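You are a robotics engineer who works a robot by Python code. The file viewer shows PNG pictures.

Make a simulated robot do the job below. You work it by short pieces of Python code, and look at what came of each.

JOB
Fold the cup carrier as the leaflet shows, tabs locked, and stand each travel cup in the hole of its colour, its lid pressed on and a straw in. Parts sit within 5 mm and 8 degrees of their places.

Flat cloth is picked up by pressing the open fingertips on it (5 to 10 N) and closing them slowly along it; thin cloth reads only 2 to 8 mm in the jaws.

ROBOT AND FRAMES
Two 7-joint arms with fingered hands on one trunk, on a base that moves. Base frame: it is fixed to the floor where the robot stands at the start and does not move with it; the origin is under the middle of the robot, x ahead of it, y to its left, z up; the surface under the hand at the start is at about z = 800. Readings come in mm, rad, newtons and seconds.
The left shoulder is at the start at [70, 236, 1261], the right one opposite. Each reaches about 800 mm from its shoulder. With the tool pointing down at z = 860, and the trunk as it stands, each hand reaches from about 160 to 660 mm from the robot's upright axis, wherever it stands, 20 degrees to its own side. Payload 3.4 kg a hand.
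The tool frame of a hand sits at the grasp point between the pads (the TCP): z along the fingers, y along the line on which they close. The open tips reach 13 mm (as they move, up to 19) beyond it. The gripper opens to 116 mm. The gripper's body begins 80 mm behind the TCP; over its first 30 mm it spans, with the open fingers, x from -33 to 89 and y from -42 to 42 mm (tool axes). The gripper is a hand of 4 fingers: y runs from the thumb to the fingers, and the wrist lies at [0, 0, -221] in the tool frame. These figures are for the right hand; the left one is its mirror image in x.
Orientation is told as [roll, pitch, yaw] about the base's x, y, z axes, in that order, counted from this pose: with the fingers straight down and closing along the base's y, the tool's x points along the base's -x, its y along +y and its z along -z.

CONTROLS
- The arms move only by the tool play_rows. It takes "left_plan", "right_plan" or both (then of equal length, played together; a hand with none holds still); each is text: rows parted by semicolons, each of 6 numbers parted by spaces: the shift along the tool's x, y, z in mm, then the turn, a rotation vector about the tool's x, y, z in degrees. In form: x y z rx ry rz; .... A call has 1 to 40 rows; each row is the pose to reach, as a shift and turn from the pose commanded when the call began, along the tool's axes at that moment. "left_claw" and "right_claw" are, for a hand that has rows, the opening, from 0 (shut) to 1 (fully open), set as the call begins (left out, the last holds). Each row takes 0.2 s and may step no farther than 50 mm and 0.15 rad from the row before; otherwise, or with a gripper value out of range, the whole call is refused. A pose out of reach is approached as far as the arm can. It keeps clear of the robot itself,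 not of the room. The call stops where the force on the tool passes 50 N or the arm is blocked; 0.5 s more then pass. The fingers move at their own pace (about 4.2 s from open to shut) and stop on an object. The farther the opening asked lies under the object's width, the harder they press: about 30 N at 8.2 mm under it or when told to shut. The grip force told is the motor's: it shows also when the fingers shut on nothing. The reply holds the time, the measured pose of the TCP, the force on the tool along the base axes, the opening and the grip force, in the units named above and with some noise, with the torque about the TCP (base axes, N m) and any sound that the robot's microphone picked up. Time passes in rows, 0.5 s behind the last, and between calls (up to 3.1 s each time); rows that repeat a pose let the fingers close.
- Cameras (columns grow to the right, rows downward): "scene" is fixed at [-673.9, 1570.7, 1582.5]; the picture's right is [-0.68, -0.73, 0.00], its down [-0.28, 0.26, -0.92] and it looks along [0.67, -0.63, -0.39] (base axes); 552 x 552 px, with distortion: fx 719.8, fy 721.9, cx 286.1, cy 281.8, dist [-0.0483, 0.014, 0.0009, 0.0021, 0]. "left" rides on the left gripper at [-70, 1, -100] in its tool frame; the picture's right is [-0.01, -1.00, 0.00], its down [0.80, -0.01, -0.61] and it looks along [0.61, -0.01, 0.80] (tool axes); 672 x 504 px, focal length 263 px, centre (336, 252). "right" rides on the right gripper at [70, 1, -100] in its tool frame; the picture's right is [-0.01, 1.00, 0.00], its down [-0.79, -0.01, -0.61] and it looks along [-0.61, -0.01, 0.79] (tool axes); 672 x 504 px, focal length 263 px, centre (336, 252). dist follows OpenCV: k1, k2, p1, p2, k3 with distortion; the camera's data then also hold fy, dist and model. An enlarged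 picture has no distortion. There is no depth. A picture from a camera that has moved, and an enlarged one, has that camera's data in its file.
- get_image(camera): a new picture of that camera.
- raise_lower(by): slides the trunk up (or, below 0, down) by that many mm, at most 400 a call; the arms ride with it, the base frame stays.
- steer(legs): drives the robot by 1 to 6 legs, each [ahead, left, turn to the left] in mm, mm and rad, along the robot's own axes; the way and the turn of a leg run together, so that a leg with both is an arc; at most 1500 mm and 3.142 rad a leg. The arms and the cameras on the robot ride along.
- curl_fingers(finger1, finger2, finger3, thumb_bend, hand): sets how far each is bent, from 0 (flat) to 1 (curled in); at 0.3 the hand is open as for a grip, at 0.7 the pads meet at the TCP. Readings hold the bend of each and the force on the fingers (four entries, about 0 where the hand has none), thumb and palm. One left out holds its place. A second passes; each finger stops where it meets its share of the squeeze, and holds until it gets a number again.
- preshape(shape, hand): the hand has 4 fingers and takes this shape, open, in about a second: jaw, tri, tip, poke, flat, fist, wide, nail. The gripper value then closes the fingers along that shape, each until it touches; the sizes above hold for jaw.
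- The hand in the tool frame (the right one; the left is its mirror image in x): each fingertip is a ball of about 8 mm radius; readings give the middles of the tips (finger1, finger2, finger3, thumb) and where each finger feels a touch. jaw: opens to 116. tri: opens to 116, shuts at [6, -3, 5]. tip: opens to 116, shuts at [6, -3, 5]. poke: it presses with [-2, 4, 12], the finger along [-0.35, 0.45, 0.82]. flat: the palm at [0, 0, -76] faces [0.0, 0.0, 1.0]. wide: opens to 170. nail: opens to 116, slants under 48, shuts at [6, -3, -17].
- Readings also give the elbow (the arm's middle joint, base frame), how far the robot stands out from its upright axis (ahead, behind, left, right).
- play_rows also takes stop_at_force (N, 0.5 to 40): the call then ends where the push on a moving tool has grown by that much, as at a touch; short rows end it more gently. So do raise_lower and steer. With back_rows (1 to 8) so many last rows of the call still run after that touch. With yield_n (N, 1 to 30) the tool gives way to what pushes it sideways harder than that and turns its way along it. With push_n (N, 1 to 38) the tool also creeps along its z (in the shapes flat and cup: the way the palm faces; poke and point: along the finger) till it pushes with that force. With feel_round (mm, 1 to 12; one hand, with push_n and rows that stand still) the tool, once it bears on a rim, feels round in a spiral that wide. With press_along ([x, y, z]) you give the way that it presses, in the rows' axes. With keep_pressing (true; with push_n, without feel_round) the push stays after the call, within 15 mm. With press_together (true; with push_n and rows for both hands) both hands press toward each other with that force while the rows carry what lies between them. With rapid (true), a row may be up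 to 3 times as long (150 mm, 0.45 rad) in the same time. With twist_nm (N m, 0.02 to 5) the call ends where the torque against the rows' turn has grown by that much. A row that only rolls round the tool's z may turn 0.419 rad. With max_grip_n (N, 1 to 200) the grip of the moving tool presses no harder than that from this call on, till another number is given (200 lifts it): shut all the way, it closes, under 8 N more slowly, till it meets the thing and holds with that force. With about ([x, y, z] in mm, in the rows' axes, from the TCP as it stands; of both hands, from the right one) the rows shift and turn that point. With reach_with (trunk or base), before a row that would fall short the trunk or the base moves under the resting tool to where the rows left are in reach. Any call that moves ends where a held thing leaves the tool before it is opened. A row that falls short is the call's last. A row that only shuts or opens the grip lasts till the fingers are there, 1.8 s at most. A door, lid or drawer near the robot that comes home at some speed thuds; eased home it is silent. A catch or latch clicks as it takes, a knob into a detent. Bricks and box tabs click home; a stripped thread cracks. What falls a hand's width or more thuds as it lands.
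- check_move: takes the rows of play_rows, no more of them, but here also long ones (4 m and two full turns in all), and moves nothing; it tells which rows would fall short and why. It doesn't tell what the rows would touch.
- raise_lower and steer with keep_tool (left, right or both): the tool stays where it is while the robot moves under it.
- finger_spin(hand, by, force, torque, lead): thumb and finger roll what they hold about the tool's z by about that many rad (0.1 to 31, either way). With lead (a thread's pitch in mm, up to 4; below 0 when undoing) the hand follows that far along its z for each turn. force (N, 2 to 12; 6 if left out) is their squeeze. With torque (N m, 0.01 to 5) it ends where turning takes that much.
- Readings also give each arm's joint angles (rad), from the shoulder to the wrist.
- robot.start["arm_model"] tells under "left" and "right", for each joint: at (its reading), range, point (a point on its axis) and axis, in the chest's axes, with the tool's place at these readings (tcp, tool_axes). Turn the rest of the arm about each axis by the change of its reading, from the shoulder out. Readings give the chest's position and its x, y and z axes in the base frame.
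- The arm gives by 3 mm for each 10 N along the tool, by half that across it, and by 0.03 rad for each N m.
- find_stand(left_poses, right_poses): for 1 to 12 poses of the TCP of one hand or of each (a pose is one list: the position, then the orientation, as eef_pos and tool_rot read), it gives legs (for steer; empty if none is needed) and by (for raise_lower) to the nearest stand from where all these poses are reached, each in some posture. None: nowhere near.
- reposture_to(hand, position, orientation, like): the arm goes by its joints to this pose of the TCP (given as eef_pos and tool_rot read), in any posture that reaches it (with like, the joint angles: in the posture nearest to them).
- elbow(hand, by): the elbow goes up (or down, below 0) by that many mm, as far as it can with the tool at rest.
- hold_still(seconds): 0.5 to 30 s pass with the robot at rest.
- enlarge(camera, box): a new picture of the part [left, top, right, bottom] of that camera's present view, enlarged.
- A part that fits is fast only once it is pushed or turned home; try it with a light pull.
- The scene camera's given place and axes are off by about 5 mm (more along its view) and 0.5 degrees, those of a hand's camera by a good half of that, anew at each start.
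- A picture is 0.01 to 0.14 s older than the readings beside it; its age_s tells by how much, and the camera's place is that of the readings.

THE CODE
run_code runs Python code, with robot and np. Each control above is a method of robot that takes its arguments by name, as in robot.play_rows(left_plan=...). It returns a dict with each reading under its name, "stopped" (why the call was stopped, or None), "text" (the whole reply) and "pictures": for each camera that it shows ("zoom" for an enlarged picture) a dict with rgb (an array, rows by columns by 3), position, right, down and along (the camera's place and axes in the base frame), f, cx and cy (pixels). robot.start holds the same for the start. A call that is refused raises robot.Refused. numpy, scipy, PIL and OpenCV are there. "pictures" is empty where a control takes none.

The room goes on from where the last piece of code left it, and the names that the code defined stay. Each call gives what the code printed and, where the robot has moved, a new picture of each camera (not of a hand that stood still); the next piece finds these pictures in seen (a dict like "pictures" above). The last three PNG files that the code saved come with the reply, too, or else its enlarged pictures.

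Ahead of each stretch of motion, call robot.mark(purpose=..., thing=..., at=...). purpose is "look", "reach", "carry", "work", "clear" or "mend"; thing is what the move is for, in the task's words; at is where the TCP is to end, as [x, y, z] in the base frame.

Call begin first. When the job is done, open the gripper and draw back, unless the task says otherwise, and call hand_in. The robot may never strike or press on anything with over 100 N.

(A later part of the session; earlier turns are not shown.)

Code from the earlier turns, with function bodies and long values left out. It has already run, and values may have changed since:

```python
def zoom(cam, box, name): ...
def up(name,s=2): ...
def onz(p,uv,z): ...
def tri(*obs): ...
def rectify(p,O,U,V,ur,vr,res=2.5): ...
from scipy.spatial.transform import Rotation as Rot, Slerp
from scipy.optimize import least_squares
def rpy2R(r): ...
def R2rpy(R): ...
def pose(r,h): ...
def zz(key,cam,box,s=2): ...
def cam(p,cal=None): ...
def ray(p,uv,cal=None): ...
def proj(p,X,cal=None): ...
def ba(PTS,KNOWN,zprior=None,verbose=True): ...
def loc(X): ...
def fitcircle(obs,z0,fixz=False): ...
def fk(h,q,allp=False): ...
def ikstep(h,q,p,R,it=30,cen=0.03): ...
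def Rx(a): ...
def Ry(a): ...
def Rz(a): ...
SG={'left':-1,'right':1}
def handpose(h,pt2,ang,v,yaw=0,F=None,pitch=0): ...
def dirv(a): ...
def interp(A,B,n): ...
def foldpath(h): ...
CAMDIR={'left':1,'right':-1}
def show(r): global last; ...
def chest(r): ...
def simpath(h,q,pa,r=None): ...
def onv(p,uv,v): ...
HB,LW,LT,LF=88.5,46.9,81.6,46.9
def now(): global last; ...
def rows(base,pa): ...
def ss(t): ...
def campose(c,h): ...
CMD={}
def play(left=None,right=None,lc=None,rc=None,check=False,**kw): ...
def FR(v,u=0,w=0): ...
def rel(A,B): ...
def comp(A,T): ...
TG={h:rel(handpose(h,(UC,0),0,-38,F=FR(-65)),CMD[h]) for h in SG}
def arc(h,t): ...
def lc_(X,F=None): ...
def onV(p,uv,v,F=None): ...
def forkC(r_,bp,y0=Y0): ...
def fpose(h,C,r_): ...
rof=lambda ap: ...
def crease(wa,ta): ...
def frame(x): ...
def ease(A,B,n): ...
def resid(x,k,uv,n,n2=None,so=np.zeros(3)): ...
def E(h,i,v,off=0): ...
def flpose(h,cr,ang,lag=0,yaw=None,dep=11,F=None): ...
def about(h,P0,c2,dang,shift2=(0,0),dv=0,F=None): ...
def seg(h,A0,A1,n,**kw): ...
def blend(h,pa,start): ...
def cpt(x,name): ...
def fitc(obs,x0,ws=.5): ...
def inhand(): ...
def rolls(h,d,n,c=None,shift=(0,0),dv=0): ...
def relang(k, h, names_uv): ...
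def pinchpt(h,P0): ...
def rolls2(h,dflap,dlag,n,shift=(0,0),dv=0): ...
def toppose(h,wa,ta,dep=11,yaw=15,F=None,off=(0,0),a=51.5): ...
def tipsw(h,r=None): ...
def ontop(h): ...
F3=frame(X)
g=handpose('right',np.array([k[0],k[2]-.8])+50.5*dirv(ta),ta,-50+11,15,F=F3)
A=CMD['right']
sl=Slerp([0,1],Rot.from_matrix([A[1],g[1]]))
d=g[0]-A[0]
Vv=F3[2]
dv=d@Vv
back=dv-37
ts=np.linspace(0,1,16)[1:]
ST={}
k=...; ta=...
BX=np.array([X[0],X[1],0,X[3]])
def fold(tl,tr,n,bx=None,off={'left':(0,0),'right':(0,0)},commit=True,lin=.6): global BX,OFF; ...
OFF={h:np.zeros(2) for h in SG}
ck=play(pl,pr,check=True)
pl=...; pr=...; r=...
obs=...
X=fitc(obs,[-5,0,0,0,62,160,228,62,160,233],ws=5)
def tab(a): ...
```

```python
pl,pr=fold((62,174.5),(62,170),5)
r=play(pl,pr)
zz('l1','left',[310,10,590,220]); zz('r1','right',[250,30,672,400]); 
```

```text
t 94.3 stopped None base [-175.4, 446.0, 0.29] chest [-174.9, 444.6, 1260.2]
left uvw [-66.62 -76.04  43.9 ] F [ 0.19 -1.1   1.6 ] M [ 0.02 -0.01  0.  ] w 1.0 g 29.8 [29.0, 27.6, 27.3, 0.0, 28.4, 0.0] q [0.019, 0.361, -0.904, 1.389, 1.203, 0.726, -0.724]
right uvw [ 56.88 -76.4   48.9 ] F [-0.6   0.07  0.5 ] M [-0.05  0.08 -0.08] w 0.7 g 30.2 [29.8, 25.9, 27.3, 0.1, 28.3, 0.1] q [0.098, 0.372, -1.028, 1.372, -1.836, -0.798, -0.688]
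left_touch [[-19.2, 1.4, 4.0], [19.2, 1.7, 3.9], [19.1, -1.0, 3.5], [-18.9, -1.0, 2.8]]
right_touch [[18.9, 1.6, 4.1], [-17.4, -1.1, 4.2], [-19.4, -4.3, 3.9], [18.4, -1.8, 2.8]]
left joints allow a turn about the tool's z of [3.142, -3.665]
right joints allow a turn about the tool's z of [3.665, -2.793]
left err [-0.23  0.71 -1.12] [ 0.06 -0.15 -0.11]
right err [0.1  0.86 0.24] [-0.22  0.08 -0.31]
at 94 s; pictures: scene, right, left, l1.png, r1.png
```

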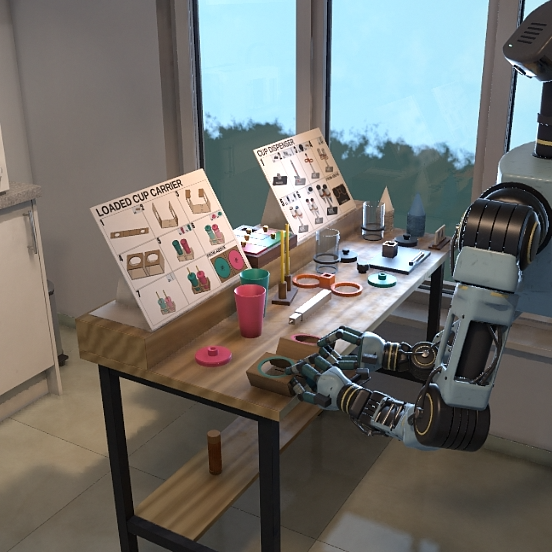

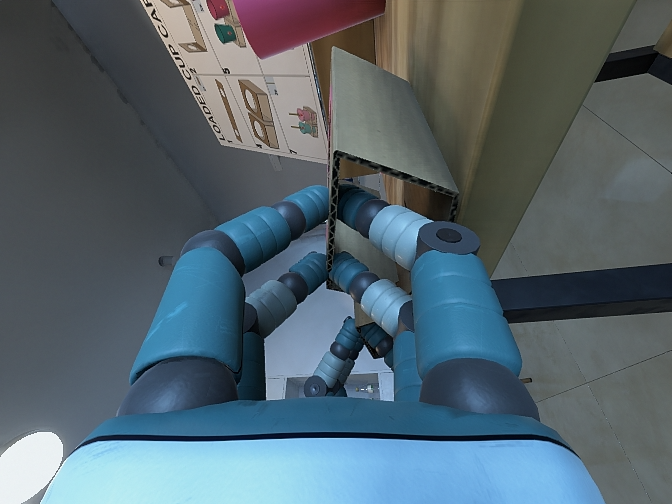

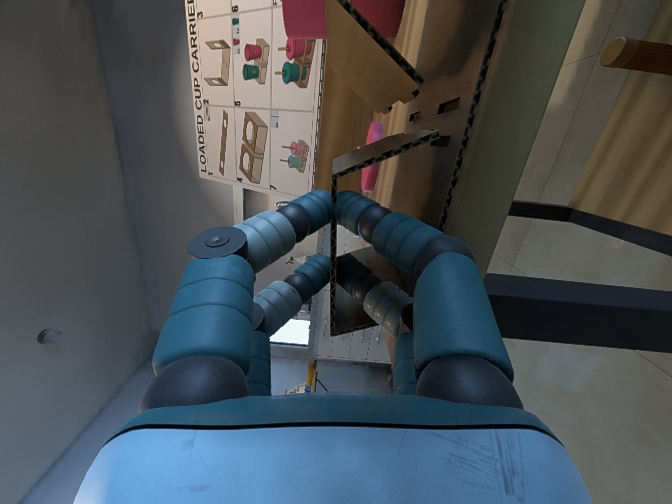

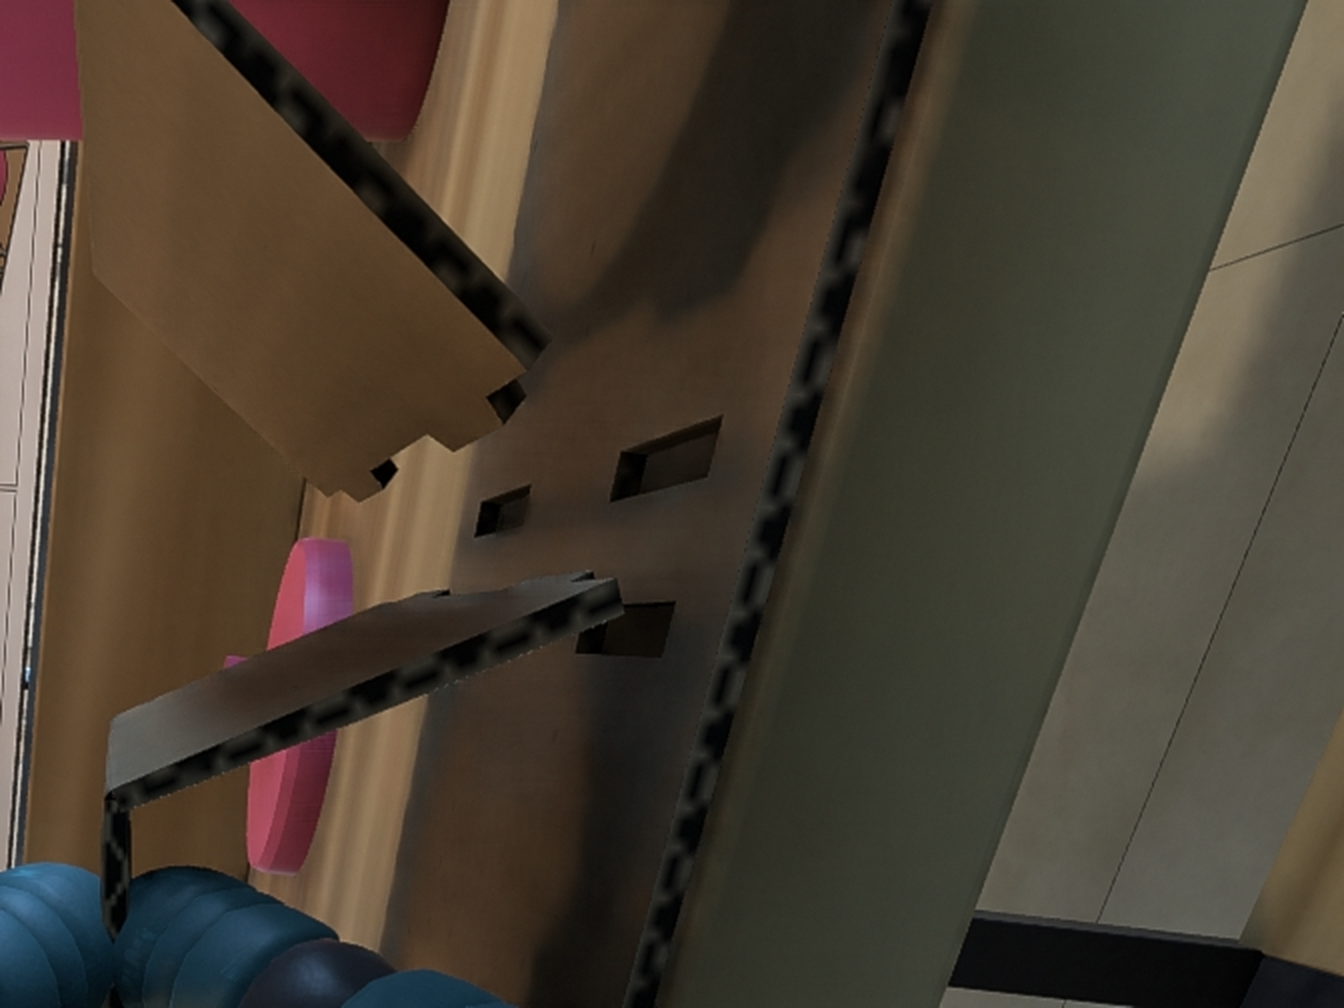

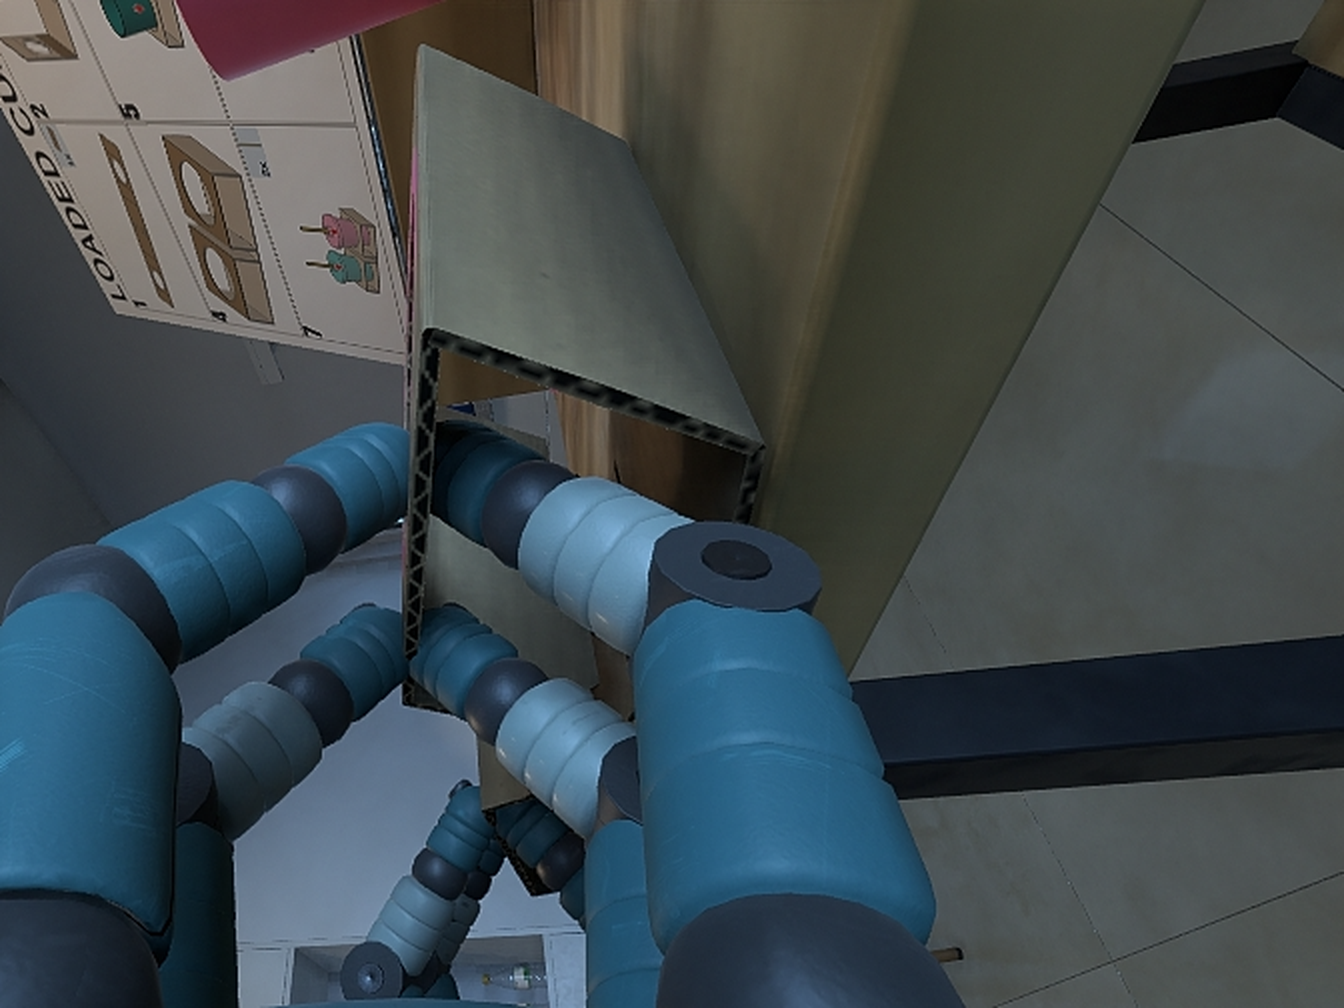

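```python
def slotfit(k,slots,edge,pts):
    # slots: {(u,v):uv}; edge: pixels on the middle of the base's near edge; pts: near-edge pixels to be measured
    x0=X.copy()
    def mk(y): x=x0.copy(); x[:4]=y[:4]; x[10:12]=y[4:6]; return x
    def f(y):
        x=mk(y); r=[(y[2]+1)/3,y[4]/2,y[5]/2,(y[3]-x0[3])/3,(y[1]-x0[1])/10]
        for (u,v),uv in slots.items(): r+=list(resid(x,k,uv,('b',u,v))*4)
        for uv in edge: r+=list(resid(x,k,uv,('l',0,-50),('r',0,-50))*4)
        return r
    s=least_squares(f,np.r_[x0[:4],0,0]); x=mk(s.x); print('base',s.x,'cost',round(s.cost,2))
    o0=cpt(x,('b',0,0,-1.4)); ax=np.array([cpt(x,('b',1,0,-1.4))-o0,cpt(x,('b',0,1,-1.4))-o0,cpt(x,('b',0,0,-.4))-o0])
    out={}
    for n,uvs in pts.items():
        Q=[]
        for uv in uvs:
            o,d=ray(k,uv); o=ax@(o-o0); d=ax@d; q=o+d*(-50-o[1])/d[1]; Q.append(q[[0,2]])
        Q=np.array(Q); e=Q[-1]-Q[-2]; L=np.linalg.norm(e); e/=L
        print(n,Q.round(1).tolist(),'len',round(L,1),'lean',round(np.degrees(np.arctan2(e[0],-e[1])),1),'tab tip',Q[-1]+2.8*e); out[n]=Q
    return x
slotfit('l1',{(6.9,-39.2):(715,446),(6.9,-15):(617,477),(-6.9,-39.2):(669,629),(6.9,39.2):(478,521),(6.9,15):(528,503)},[(907,10),(790,480),(655,1000)],{'L':[(118,800),(620,596)],'R':[(200,8),(538,356)]})
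```

```text
base [-7.74 -5.23  0.97 -0.62 -1.41 -0.49] cost 4.31
L [[-23.6, 47.2], [-5.3, 10.3]] len 41.2 lean 26.4 tab tip [-4.01  7.81]
R [[27.1, 46.0], [9.7, 19.8]] len 31.5 lean -33.6 tab tip [ 8.1  17.52]
at 94 s; pictures: none, as the robot has not moved
```

```python
pl,pr=fold((62,180.5),(62,171),5,off={'left':(0,-.7),'right':(0,0)})
r=play(pl+pl[-1:],pr+pr[-1:]); print(r['text'][-300:])
zz('l1','left',[310,10,590,220])
```

```text
t 95.9 stopped None base [-175.4, 446.0, 0.29] chest [-175.0, 444.2, 1260.2]
left uvw [-65.81 -76.49  40.8 ] F [ 2.7  -0.38  5.1 ] M [ 0.05 -0.13 -0.01] w 1.0 g 29.6 [31.1, 27.3, 27.9, 0.0, 26.2, 0.1] q [0.0, 0.351, -0.878, 1.4, 1.211, 0.688, -0.846]
right uvw [ 56.31 -76.23  46.7 ] F [-1.85  0.44 -0.8 ] M [-0.1   0.12 -0.13] w 0.8 g 29.9 [29.9, 25.8, 27.8, 0.0, 26.9, 0.0] q [0.099, 0.368, -1.03, 1.367, -1.841, -0.798, -0.696]
left_touch [[-19.4, 2.5, 3.9], [19.3, 1.6, 4.4], [18.5, -1.2, 4.3], [-18.3, -0.5, 4.0]]
right_touch [[18.7, 1.2, 4.0], [-18.4, -0.9, 4.2], [-18.9, -3.7, 4.4], [17.7, -2.2, 2.6]]
left joints allow a turn about the tool's z of [2.967, -3.84]
right joints allow a turn about the tool's z of [3.665, -2.793]
heard click, click
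left err [0.31 0.26 1.63] [-0.01 -0.26 -0.24]
right err [-0.33  1.03 -1.1 ] [ 0.12  0.47 -0.29]
 z of: [3.665, -2.793]
trunk travel left (down, up): [-767.0, 173.0]
robot x, y, heading: [-175.4, 446.0, 0.29]
stands out: [514.0, 263.0, 386.0, 389.0]
chest position: [-175.0, 444.2, 1260.2]
chest axes: [[0.9592, 0.2827, -0.001], [-0.2827, 0.9592, 0.0002], [0.001, 0.0001, 1.0]]
heard: click, click
at 96 s; pictures: scene, left, l1.png
```

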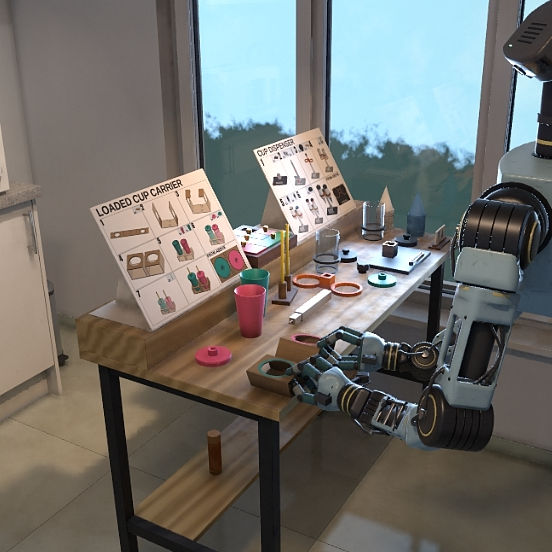

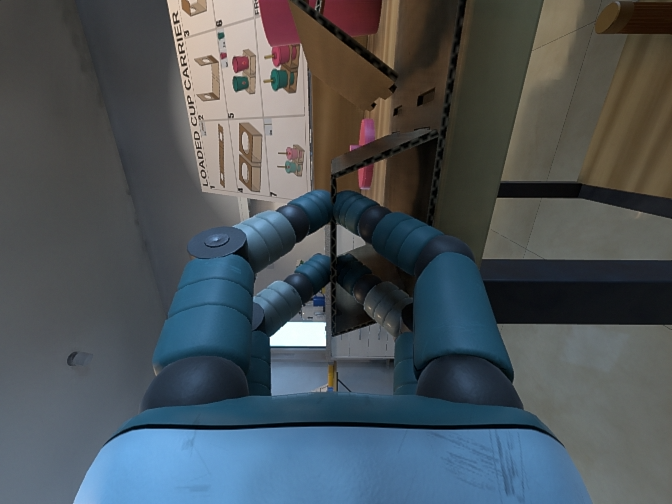

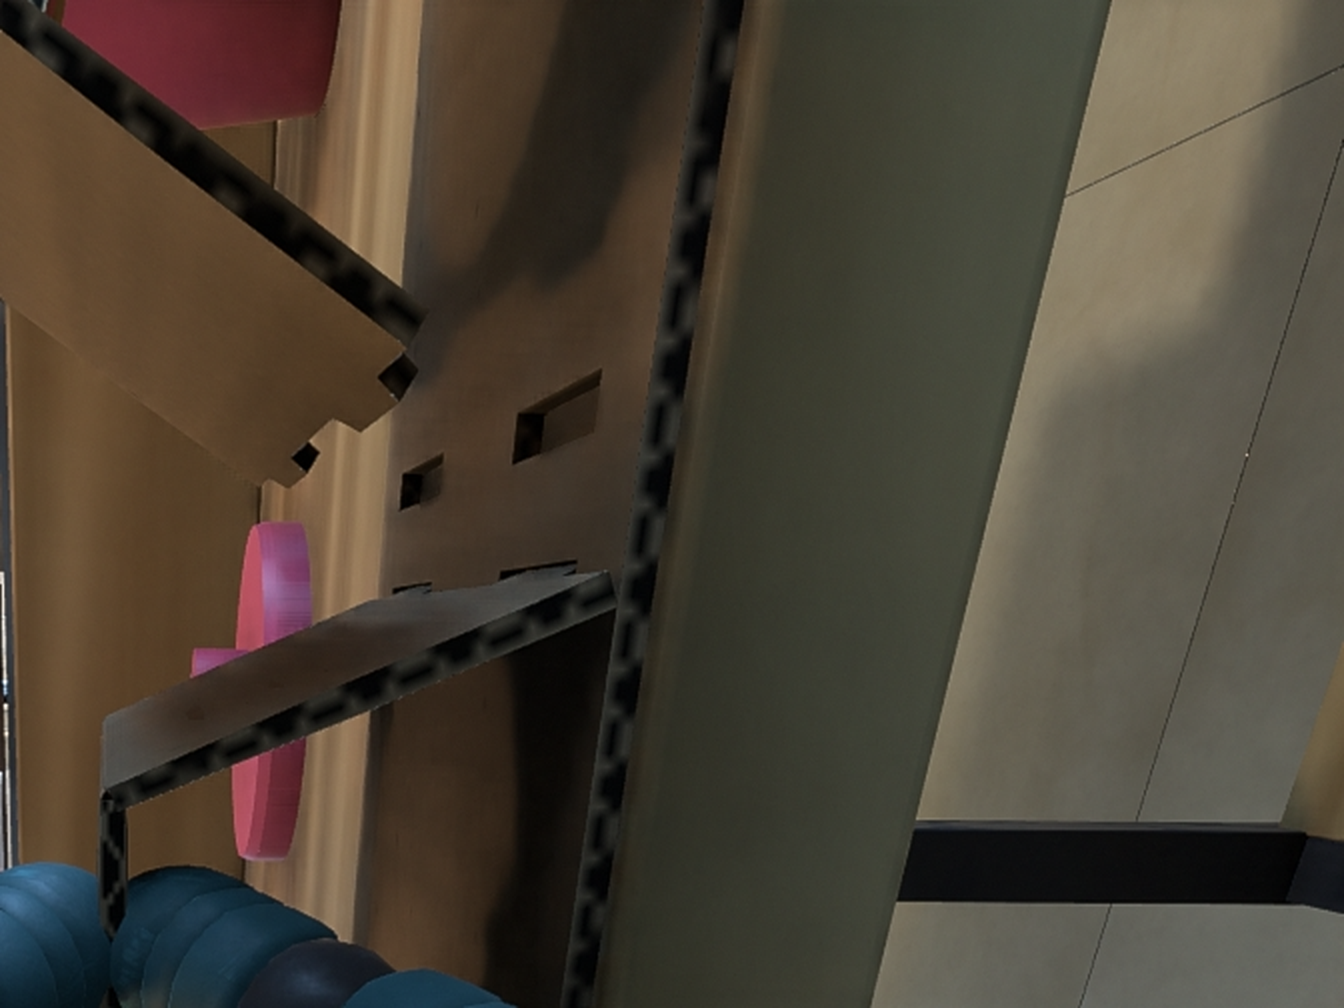

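```python
pl,pr=fold((67,180),(72.5,176),6,bx=[-7.7,0,0,0],off={'left':(0,-.3),'right':(0,0)})
r=play(pl,pr)
zz('l1','left',[310,10,590,220])
```

```text
t 97.5 stopped None base [-175.4, 446.0, 0.29] chest [-174.6, 444.7, 1260.2]
left uvw [-66.05 -76.94  41.2 ] F [-2.82  0.   -0.4 ] M [-0.   -0.07  0.03] w 1.2 g 30.0 [29.4, 27.3, 28.5, 0.1, 28.2, 0.0] q [-0.003, 0.353, -0.876, 1.405, 1.213, 0.688, -0.85]
right uvw [ 45.69 -76.52  46.4 ] F [ 1.62  0.88 -0.7 ] M [-0.06 -0.   -0.17] w 0.8 g 29.5 [29.4, 26.1, 27.5, 0.0, 28.1, 0.0] q [0.087, 0.346, -1.012, 1.379, -1.819, -0.763, -0.833]
left_touch [[-19.2, 1.3, 3.5], [19.5, 2.1, 4.1], [19.5, -0.9, 4.5], [-19.2, -1.1, 3.4]]
right_touch [[19.3, 0.8, 3.8], [-18.1, -1.0, 3.7], [-18.7, -4.2, 4.0], [19.4, -2.2, 3.4]]
left joints allow a turn about the tool's z of [2.967, -3.84]
right joints allow a turn about the tool's z of [3.84, -2.269]
left err [-0.92 -0.2  -0.56] [-0.03  0.18 -0.13]
right err [ 0.16  0.85 -0.42] [-0.16  0.17 -0.04]
at 98 s; pictures: scene, right, l1.png
```

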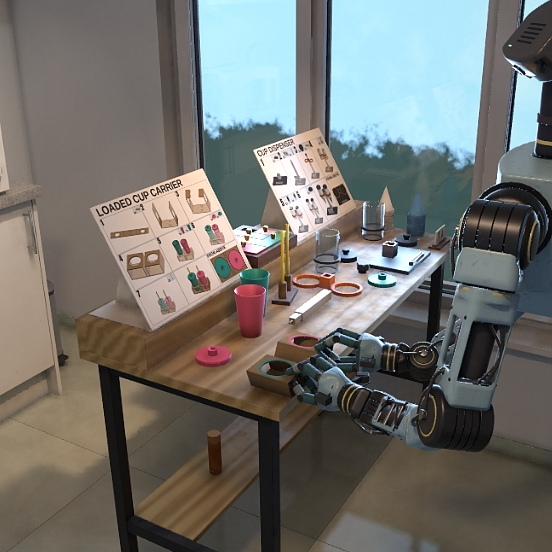

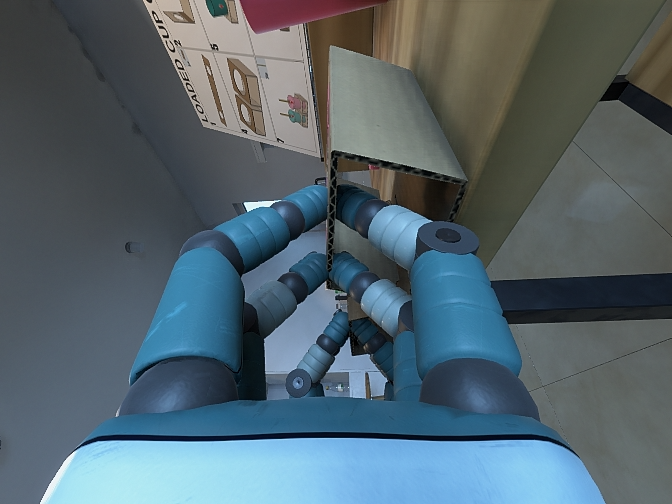

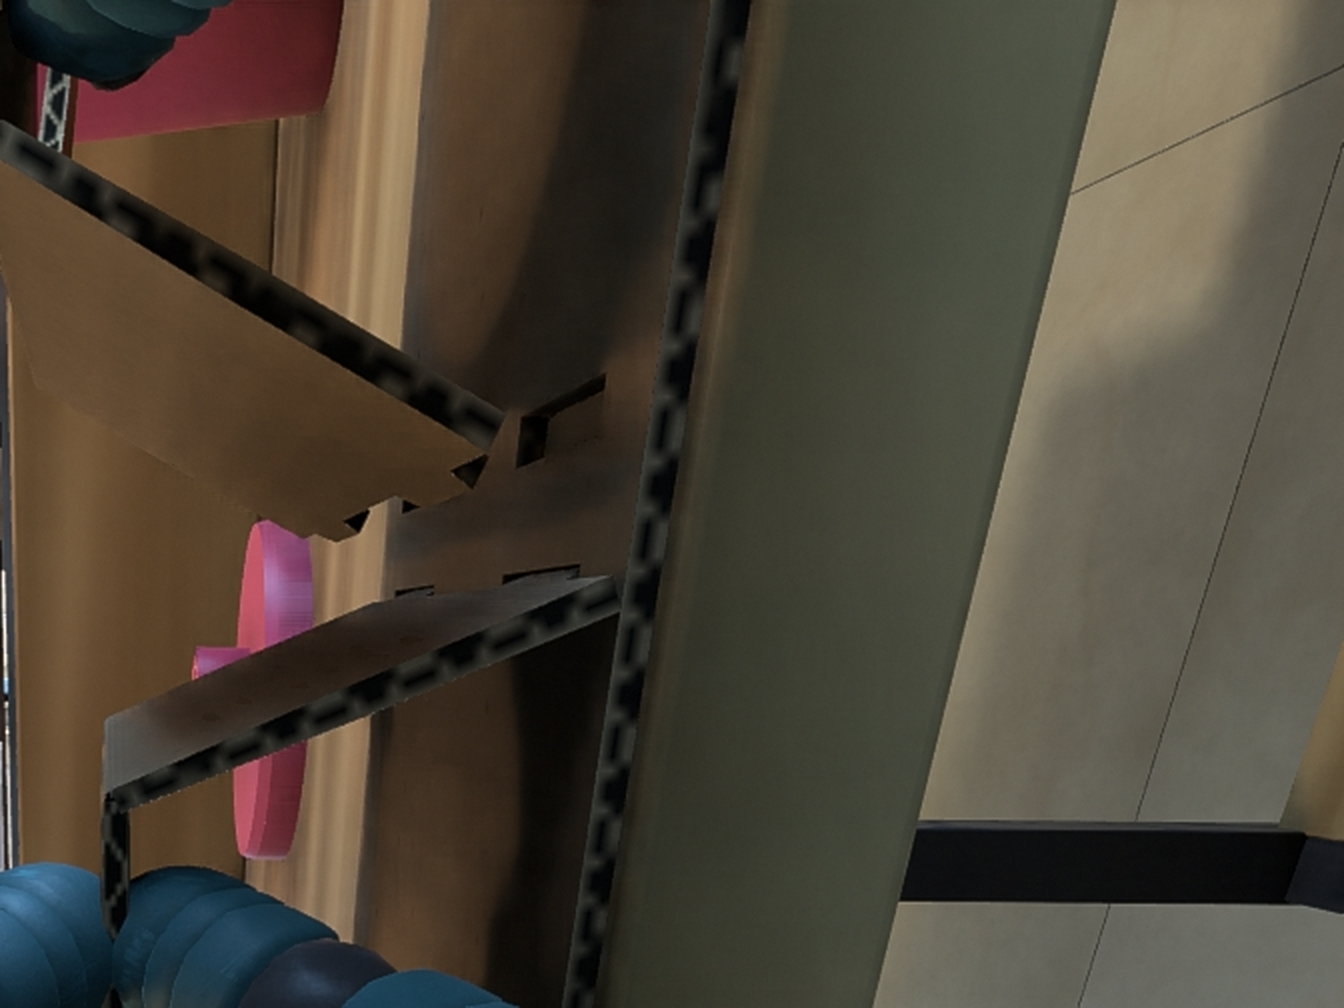

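```python
slotfit('l1',{(6.9,-39.2):(603,404),(6.9,-15):(519,443),(-4.7,-39.2):(580,565),(-4.7,39.2):(397,591),(4.7,39.2):(403,513)},[(730,10),(655,480),(585,1000)],{'L':[(116,800),(616,593)],'R':[(10,146),(498,432)]})
```

```text
base [-7.77 -5.01  2.5  -0.52 -0.5  -0.09] cost 3.02
L [[-22.4, 40.1], [-7.1, 2.0]] len 41.1 lean 21.9 tab tip [-6.05 -0.56]
R [[20.5, 47.2], [3.6, 12.3]] len 38.8 lean -25.8 tab tip [2.38 9.73]
at 98 s; pictures: none, as the robot has not moved
```

```python
pl,pr=fold((67,180),(71.7,183),6,off={'left':(0,-.5),'right':(0,-.3)})
r=play(pl,pr)
zz('l1','left',[310,10,590,220])
```

```text
t 99.1 stopped None base [-175.4, 446.0, 0.29] chest [-175.2, 444.6, 1260.2]
left uvw [-65.76 -77.03  41.1 ] F [ 0.15 -0.56 -1.7 ] M [-0.   -0.04  0.03] w 1.2 g 29.9 [29.0, 26.8, 29.0, 0.1, 28.4, 0.1] q [-0.002, 0.351, -0.876, 1.403, 1.213, 0.688, -0.848]
right uvw [ 44.52 -77.63  41.8 ] F [0.17 0.58 4.9 ] M [-0.07  0.29 -0.12] w 1.1 g 30.2 [31.1, 23.6, 32.6, 0.1, 26.7, 0.0] q [0.075, 0.337, -0.993, 1.381, -1.801, -0.737, -0.969]
left_touch [[-19.2, 2.2, 3.9], [18.5, 1.7, 4.6], [19.4, -0.5, 4.3], [-19.2, -1.0, 3.4]]
right_touch [[18.7, 1.3, 4.6], [-17.9, -1.8, 3.1], [-19.9, -3.9, 4.2], [17.7, -1.9, 3.5]]
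left joints allow a turn about the tool's z of [2.967, -3.84]
right joints allow a turn about the tool's z of [4.014, -2.094]
left err [-0.63 -0.29 -0.46] [-0.03  0.18 -0.24]
right err [-1.56 -0.27  1.54] [ 0.06  0.59 -0.42]
at 99 s; pictures: scene, right, l1.png
```

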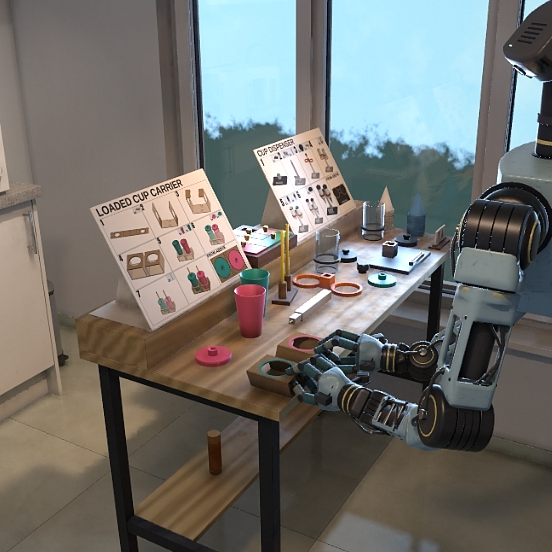

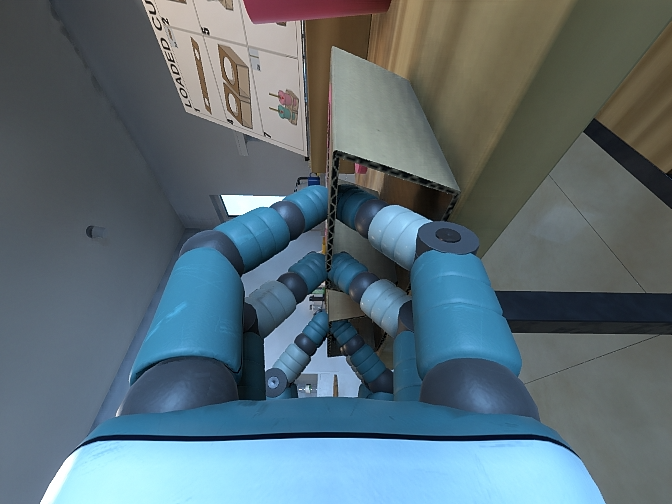

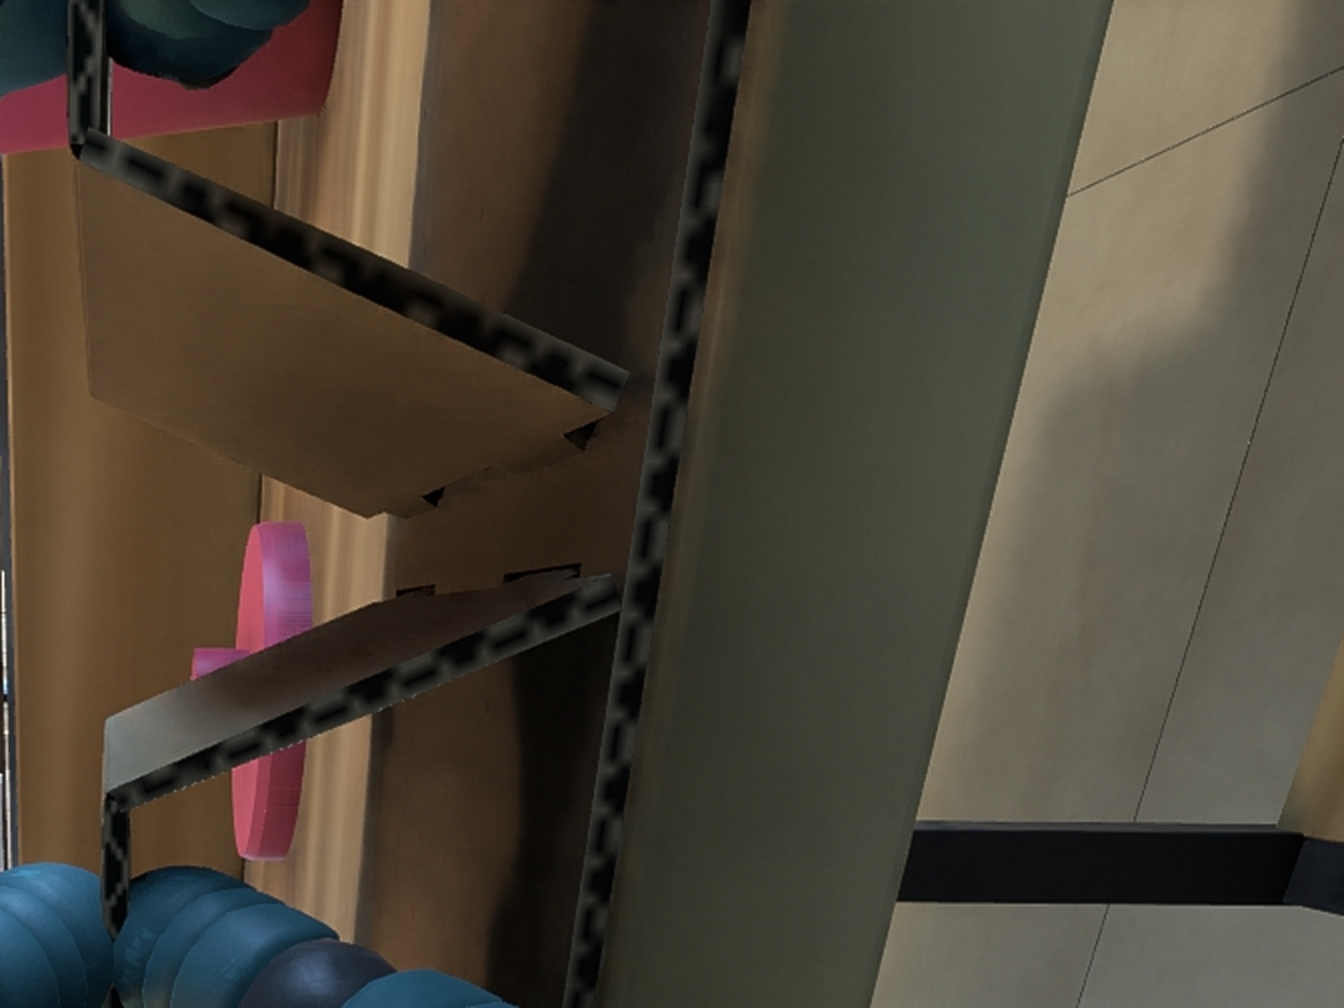

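```python
slotfit('l1',{(6.9,-39.2):(603,404),(6.9,-15):(519,443),(-4.7,-39.2):(580,565),(-4.7,39.2):(397,591),(4.7,39.2):(403,513)},[(730,10),(655,480),(585,1000)],{'L':[(116,800),(616,592)],'R':[(86,145),(621,392)]})
zz('l2','left',[375,65,465,145])
```

```text
base [-8.7  -5.54  2.56 -0.51 -0.51 -0.13] cost 3.08
L [[-22.4, 40.2], [-7.0, 2.0]] len 41.1 lean 22.0 tab tip [-5.98 -0.55]
R [[20.5, 42.1], [6.1, 3.7]] len 41.0 lean -20.6 tab tip [5.13 1.07]
at 99 s; pictures: l2.png
```

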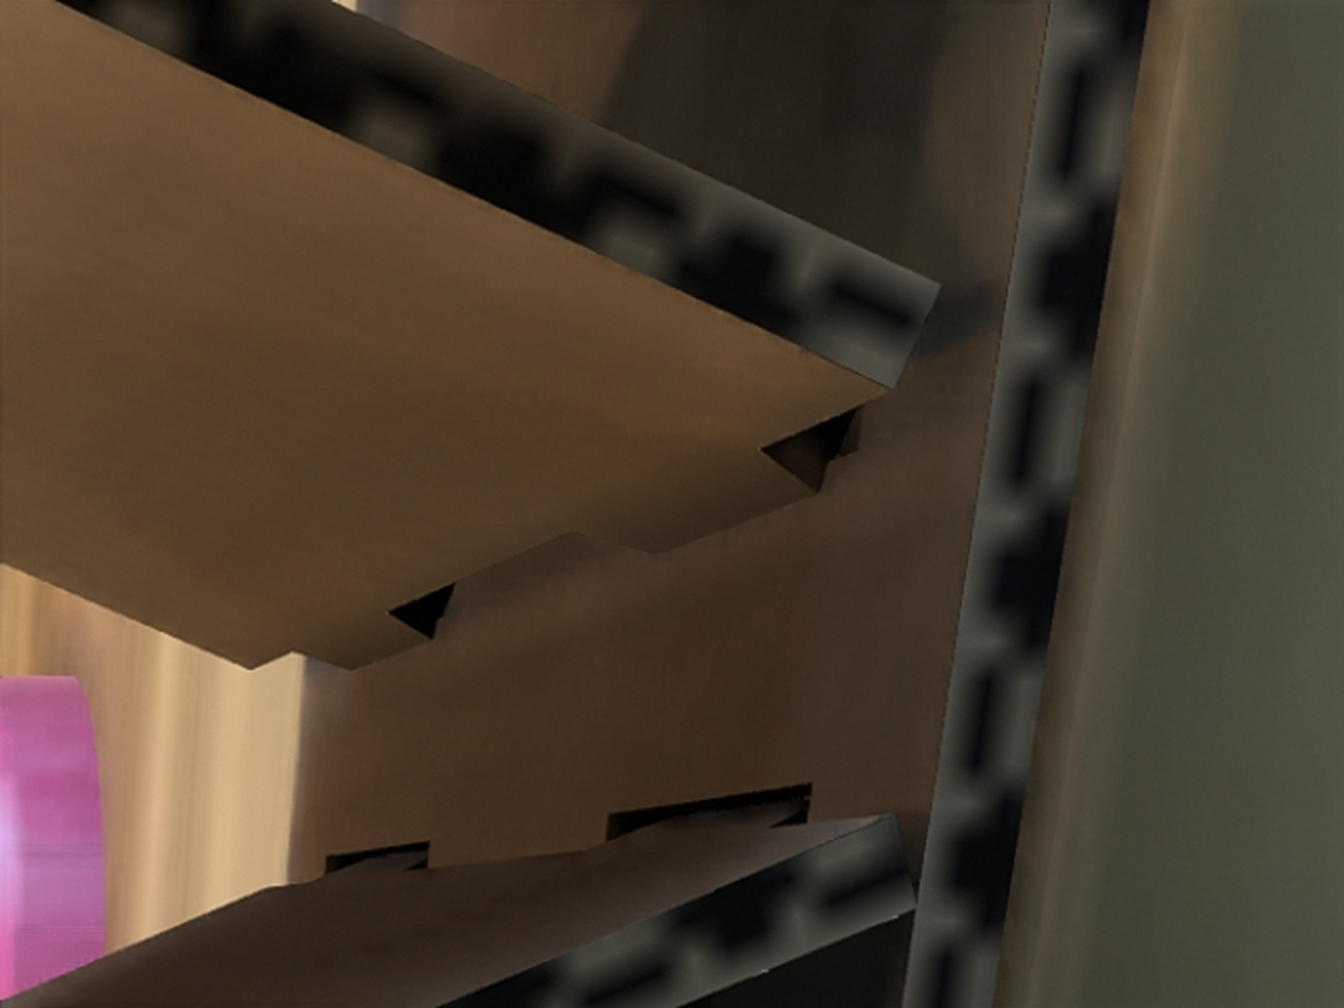

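```python
pl,pr=fold((67,180),(68.5,183),4,off={'left':(0,-.8),'right':(0,0)})
r=play(pl,pr)
zz('l1','left',[310,10,590,220])
```

```text
t 100.1 stopped None base [-175.4, 446.0, 0.29] chest [-175.2, 444.5, 1260.2]
left uvw [-65.71 -76.84  41.1 ] F [-0.39 -0.61 -2.  ] M [ 0.   -0.06 -0.01] w 1.2 g 30.1 [29.1, 27.0, 29.3, 0.0, 28.5, 0.0] q [-0.002, 0.351, -0.876, 1.401, 1.213, 0.688, -0.85]
right uvw [ 48.2  -76.84  43.  ] F [0.53 1.09 4.8 ] M [-0.06  0.27 -0.11] w 1.1 g 29.9 [30.8, 23.5, 32.3, 0.0, 27.4, 0.0] q [0.075, 0.346, -0.993, 1.384, -1.799, -0.73, -0.965]
left_touch [[-18.7, 1.8, 3.6], [19.0, 1.3, 3.5], [18.5, -1.1, 4.4], [-19.3, -1.0, 3.4]]
right_touch [[19.1, 1.2, 4.4], [-18.2, -0.7, 2.8], [-19.8, -4.3, 4.4], [17.9, -2.4, 3.0]]
left joints allow a turn about the tool's z of [2.967, -3.84]
right joints allow a turn about the tool's z of [3.84, -2.094]
left err [-0.57 -0.1  -0.16] [-0.03  0.18 -0.13]
right err [-0.34  0.49  3.33] [-0.14  0.47 -0.15]
at 100 s; pictures: scene, l1.png
```

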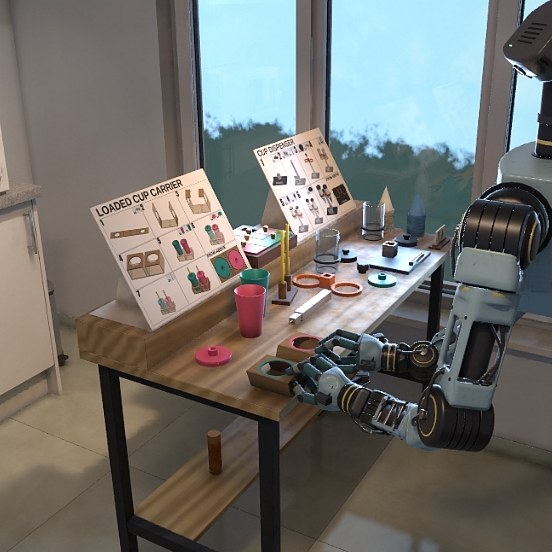

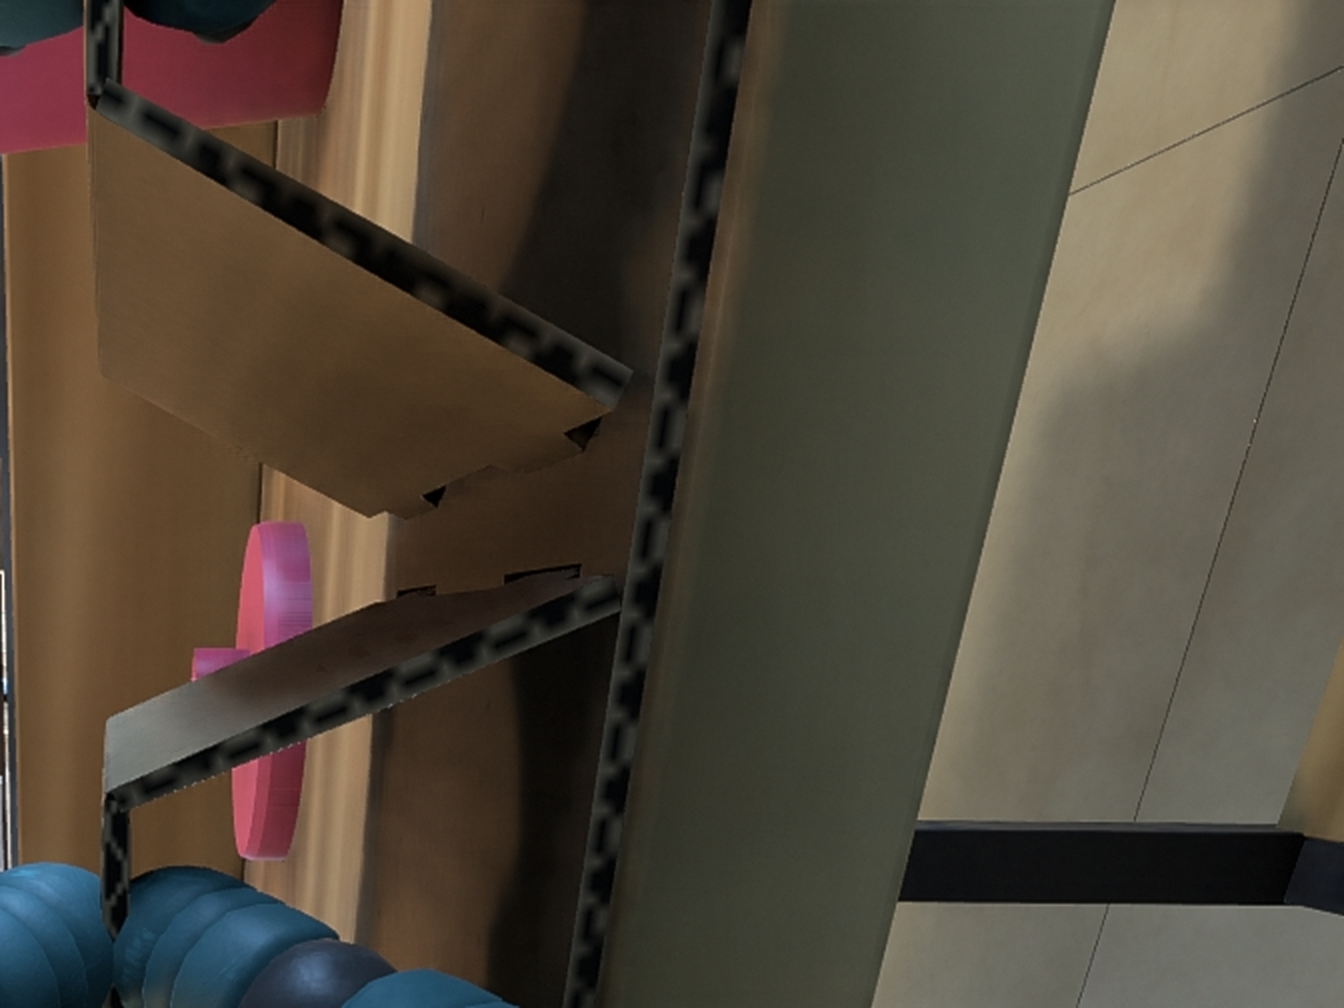

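```python
pl,pr=fold((67,180),(68.5,178),3,off={'left':(0,-.8),'right':(0,0)})
r=play(pl,pr)
zz('l1','left',[310,10,590,220])
```

```text
t 101.5 stopped None base [-175.4, 446.0, 0.29] chest [-174.6, 444.7, 1260.2]
left uvw [-64.24 -77.17  41.9 ] F [-0.8 -0.6 -0.7] M [ 0.02 -0.06  0.03] w 1.2 g 29.9 [28.6, 27.6, 28.6, 0.1, 27.7, 0.0] q [-0.003, 0.351, -0.874, 1.407, 1.213, 0.688, -0.852]
right uvw [ 48.58 -76.96  44.6 ] F [0.38 0.93 1.4 ] M [-0.02  0.01 -0.13] w 1.1 g 30.6 [29.4, 27.0, 28.5, 0.0, 28.1, 0.1] q [0.084, 0.351, -1.009, 1.379, -1.815, -0.756, -0.867]
left_touch [[-18.4, 1.3, 3.7], [18.7, 1.2, 5.0], [19.2, -0.5, 3.7], [-18.5, -1.3, 2.6]]
right_touch [[19.0, 0.9, 4.4], [-17.6, -0.9, 3.2], [-18.9, -3.9, 4.5], [19.3, -1.7, 3.2]]
left joints allow a turn about the tool's z of [2.967, -3.84]
right joints allow a turn about the tool's z of [3.84, -2.618]
left err [ 0.89 -0.43  0.64] [ 0.1  -0.02 -0.01]
right err [0.07 0.38 0.6 ] [-0.05  0.   -0.08]
at 102 s; pictures: scene, right, l1.png
```

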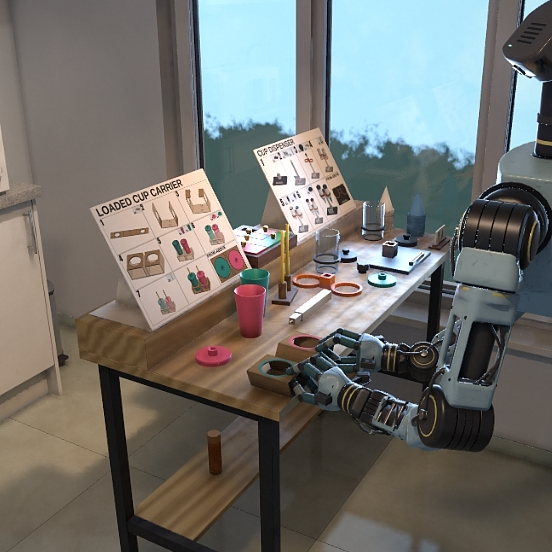

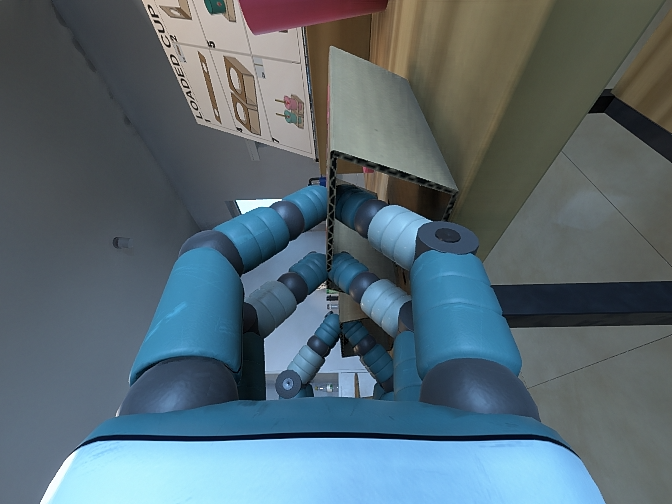

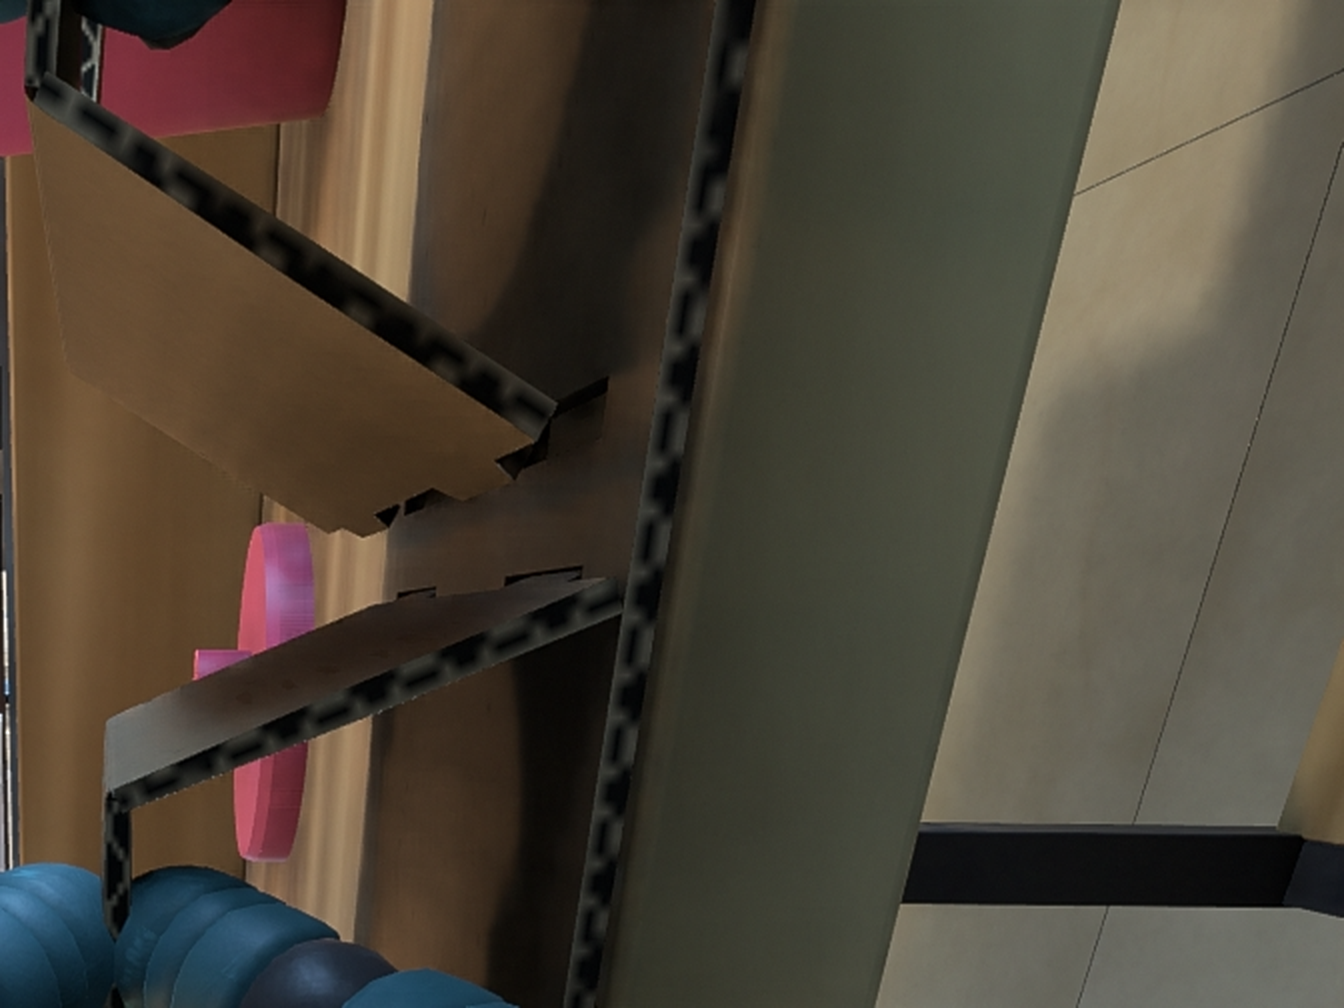

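```python
a1,b1=fold((67,180),(66,178),2,off={'left':(0,-.8),'right':(0,0)})
a2,b2=fold((67,180),(66,183),4,off={'left':(0,-.8),'right':(0,-.6)})
r=play(a1+a2,b1+b2)
zz('l1','left',[310,10,590,220])
```

```text
t 103.4 stopped None base [-175.4, 446.0, 0.29] chest [-175.2, 444.3, 1260.2]
left uvw [-64.05 -77.23  41.5 ] F [ 0.33 -1.35 -1.7 ] M [ 0.06 -0.07  0.  ] w 1.2 g 29.9 [28.1, 26.8, 29.4, 0.0, 27.9, 0.1] q [-0.003, 0.349, -0.876, 1.403, 1.213, 0.688, -0.848]
right uvw [ 50.59 -78.28  40.  ] F [0.81 1.32 5.2 ] M [-0.06  0.42 -0.07] w 1.1 g 29.9 [30.9, 23.5, 33.9, 0.0, 26.3, 0.0] q [0.077, 0.349, -0.995, 1.381, -1.803, -0.735, -0.958]
left_touch [[-19.1, 1.9, 4.1], [18.4, 2.0, 3.8], [18.9, -0.7, 3.8], [-19.7, -1.2, 2.8]]
right_touch [[18.7, 1.9, 4.4], [-18.2, -1.1, 2.8], [-19.0, -4.3, 3.9], [18.2, -2.2, 3.1]]
left joints allow a turn about the tool's z of [2.967, -3.84]
right joints allow a turn about the tool's z of [3.84, -2.618]
heard click, click
left err [ 1.08 -0.49  0.24] [ 0.1  -0.02 -0.01]
right err [ 0.16 -0.96  1.72] [ 0.05  0.41 -0.31]
at 103 s; pictures: scene, right, l1.png
```

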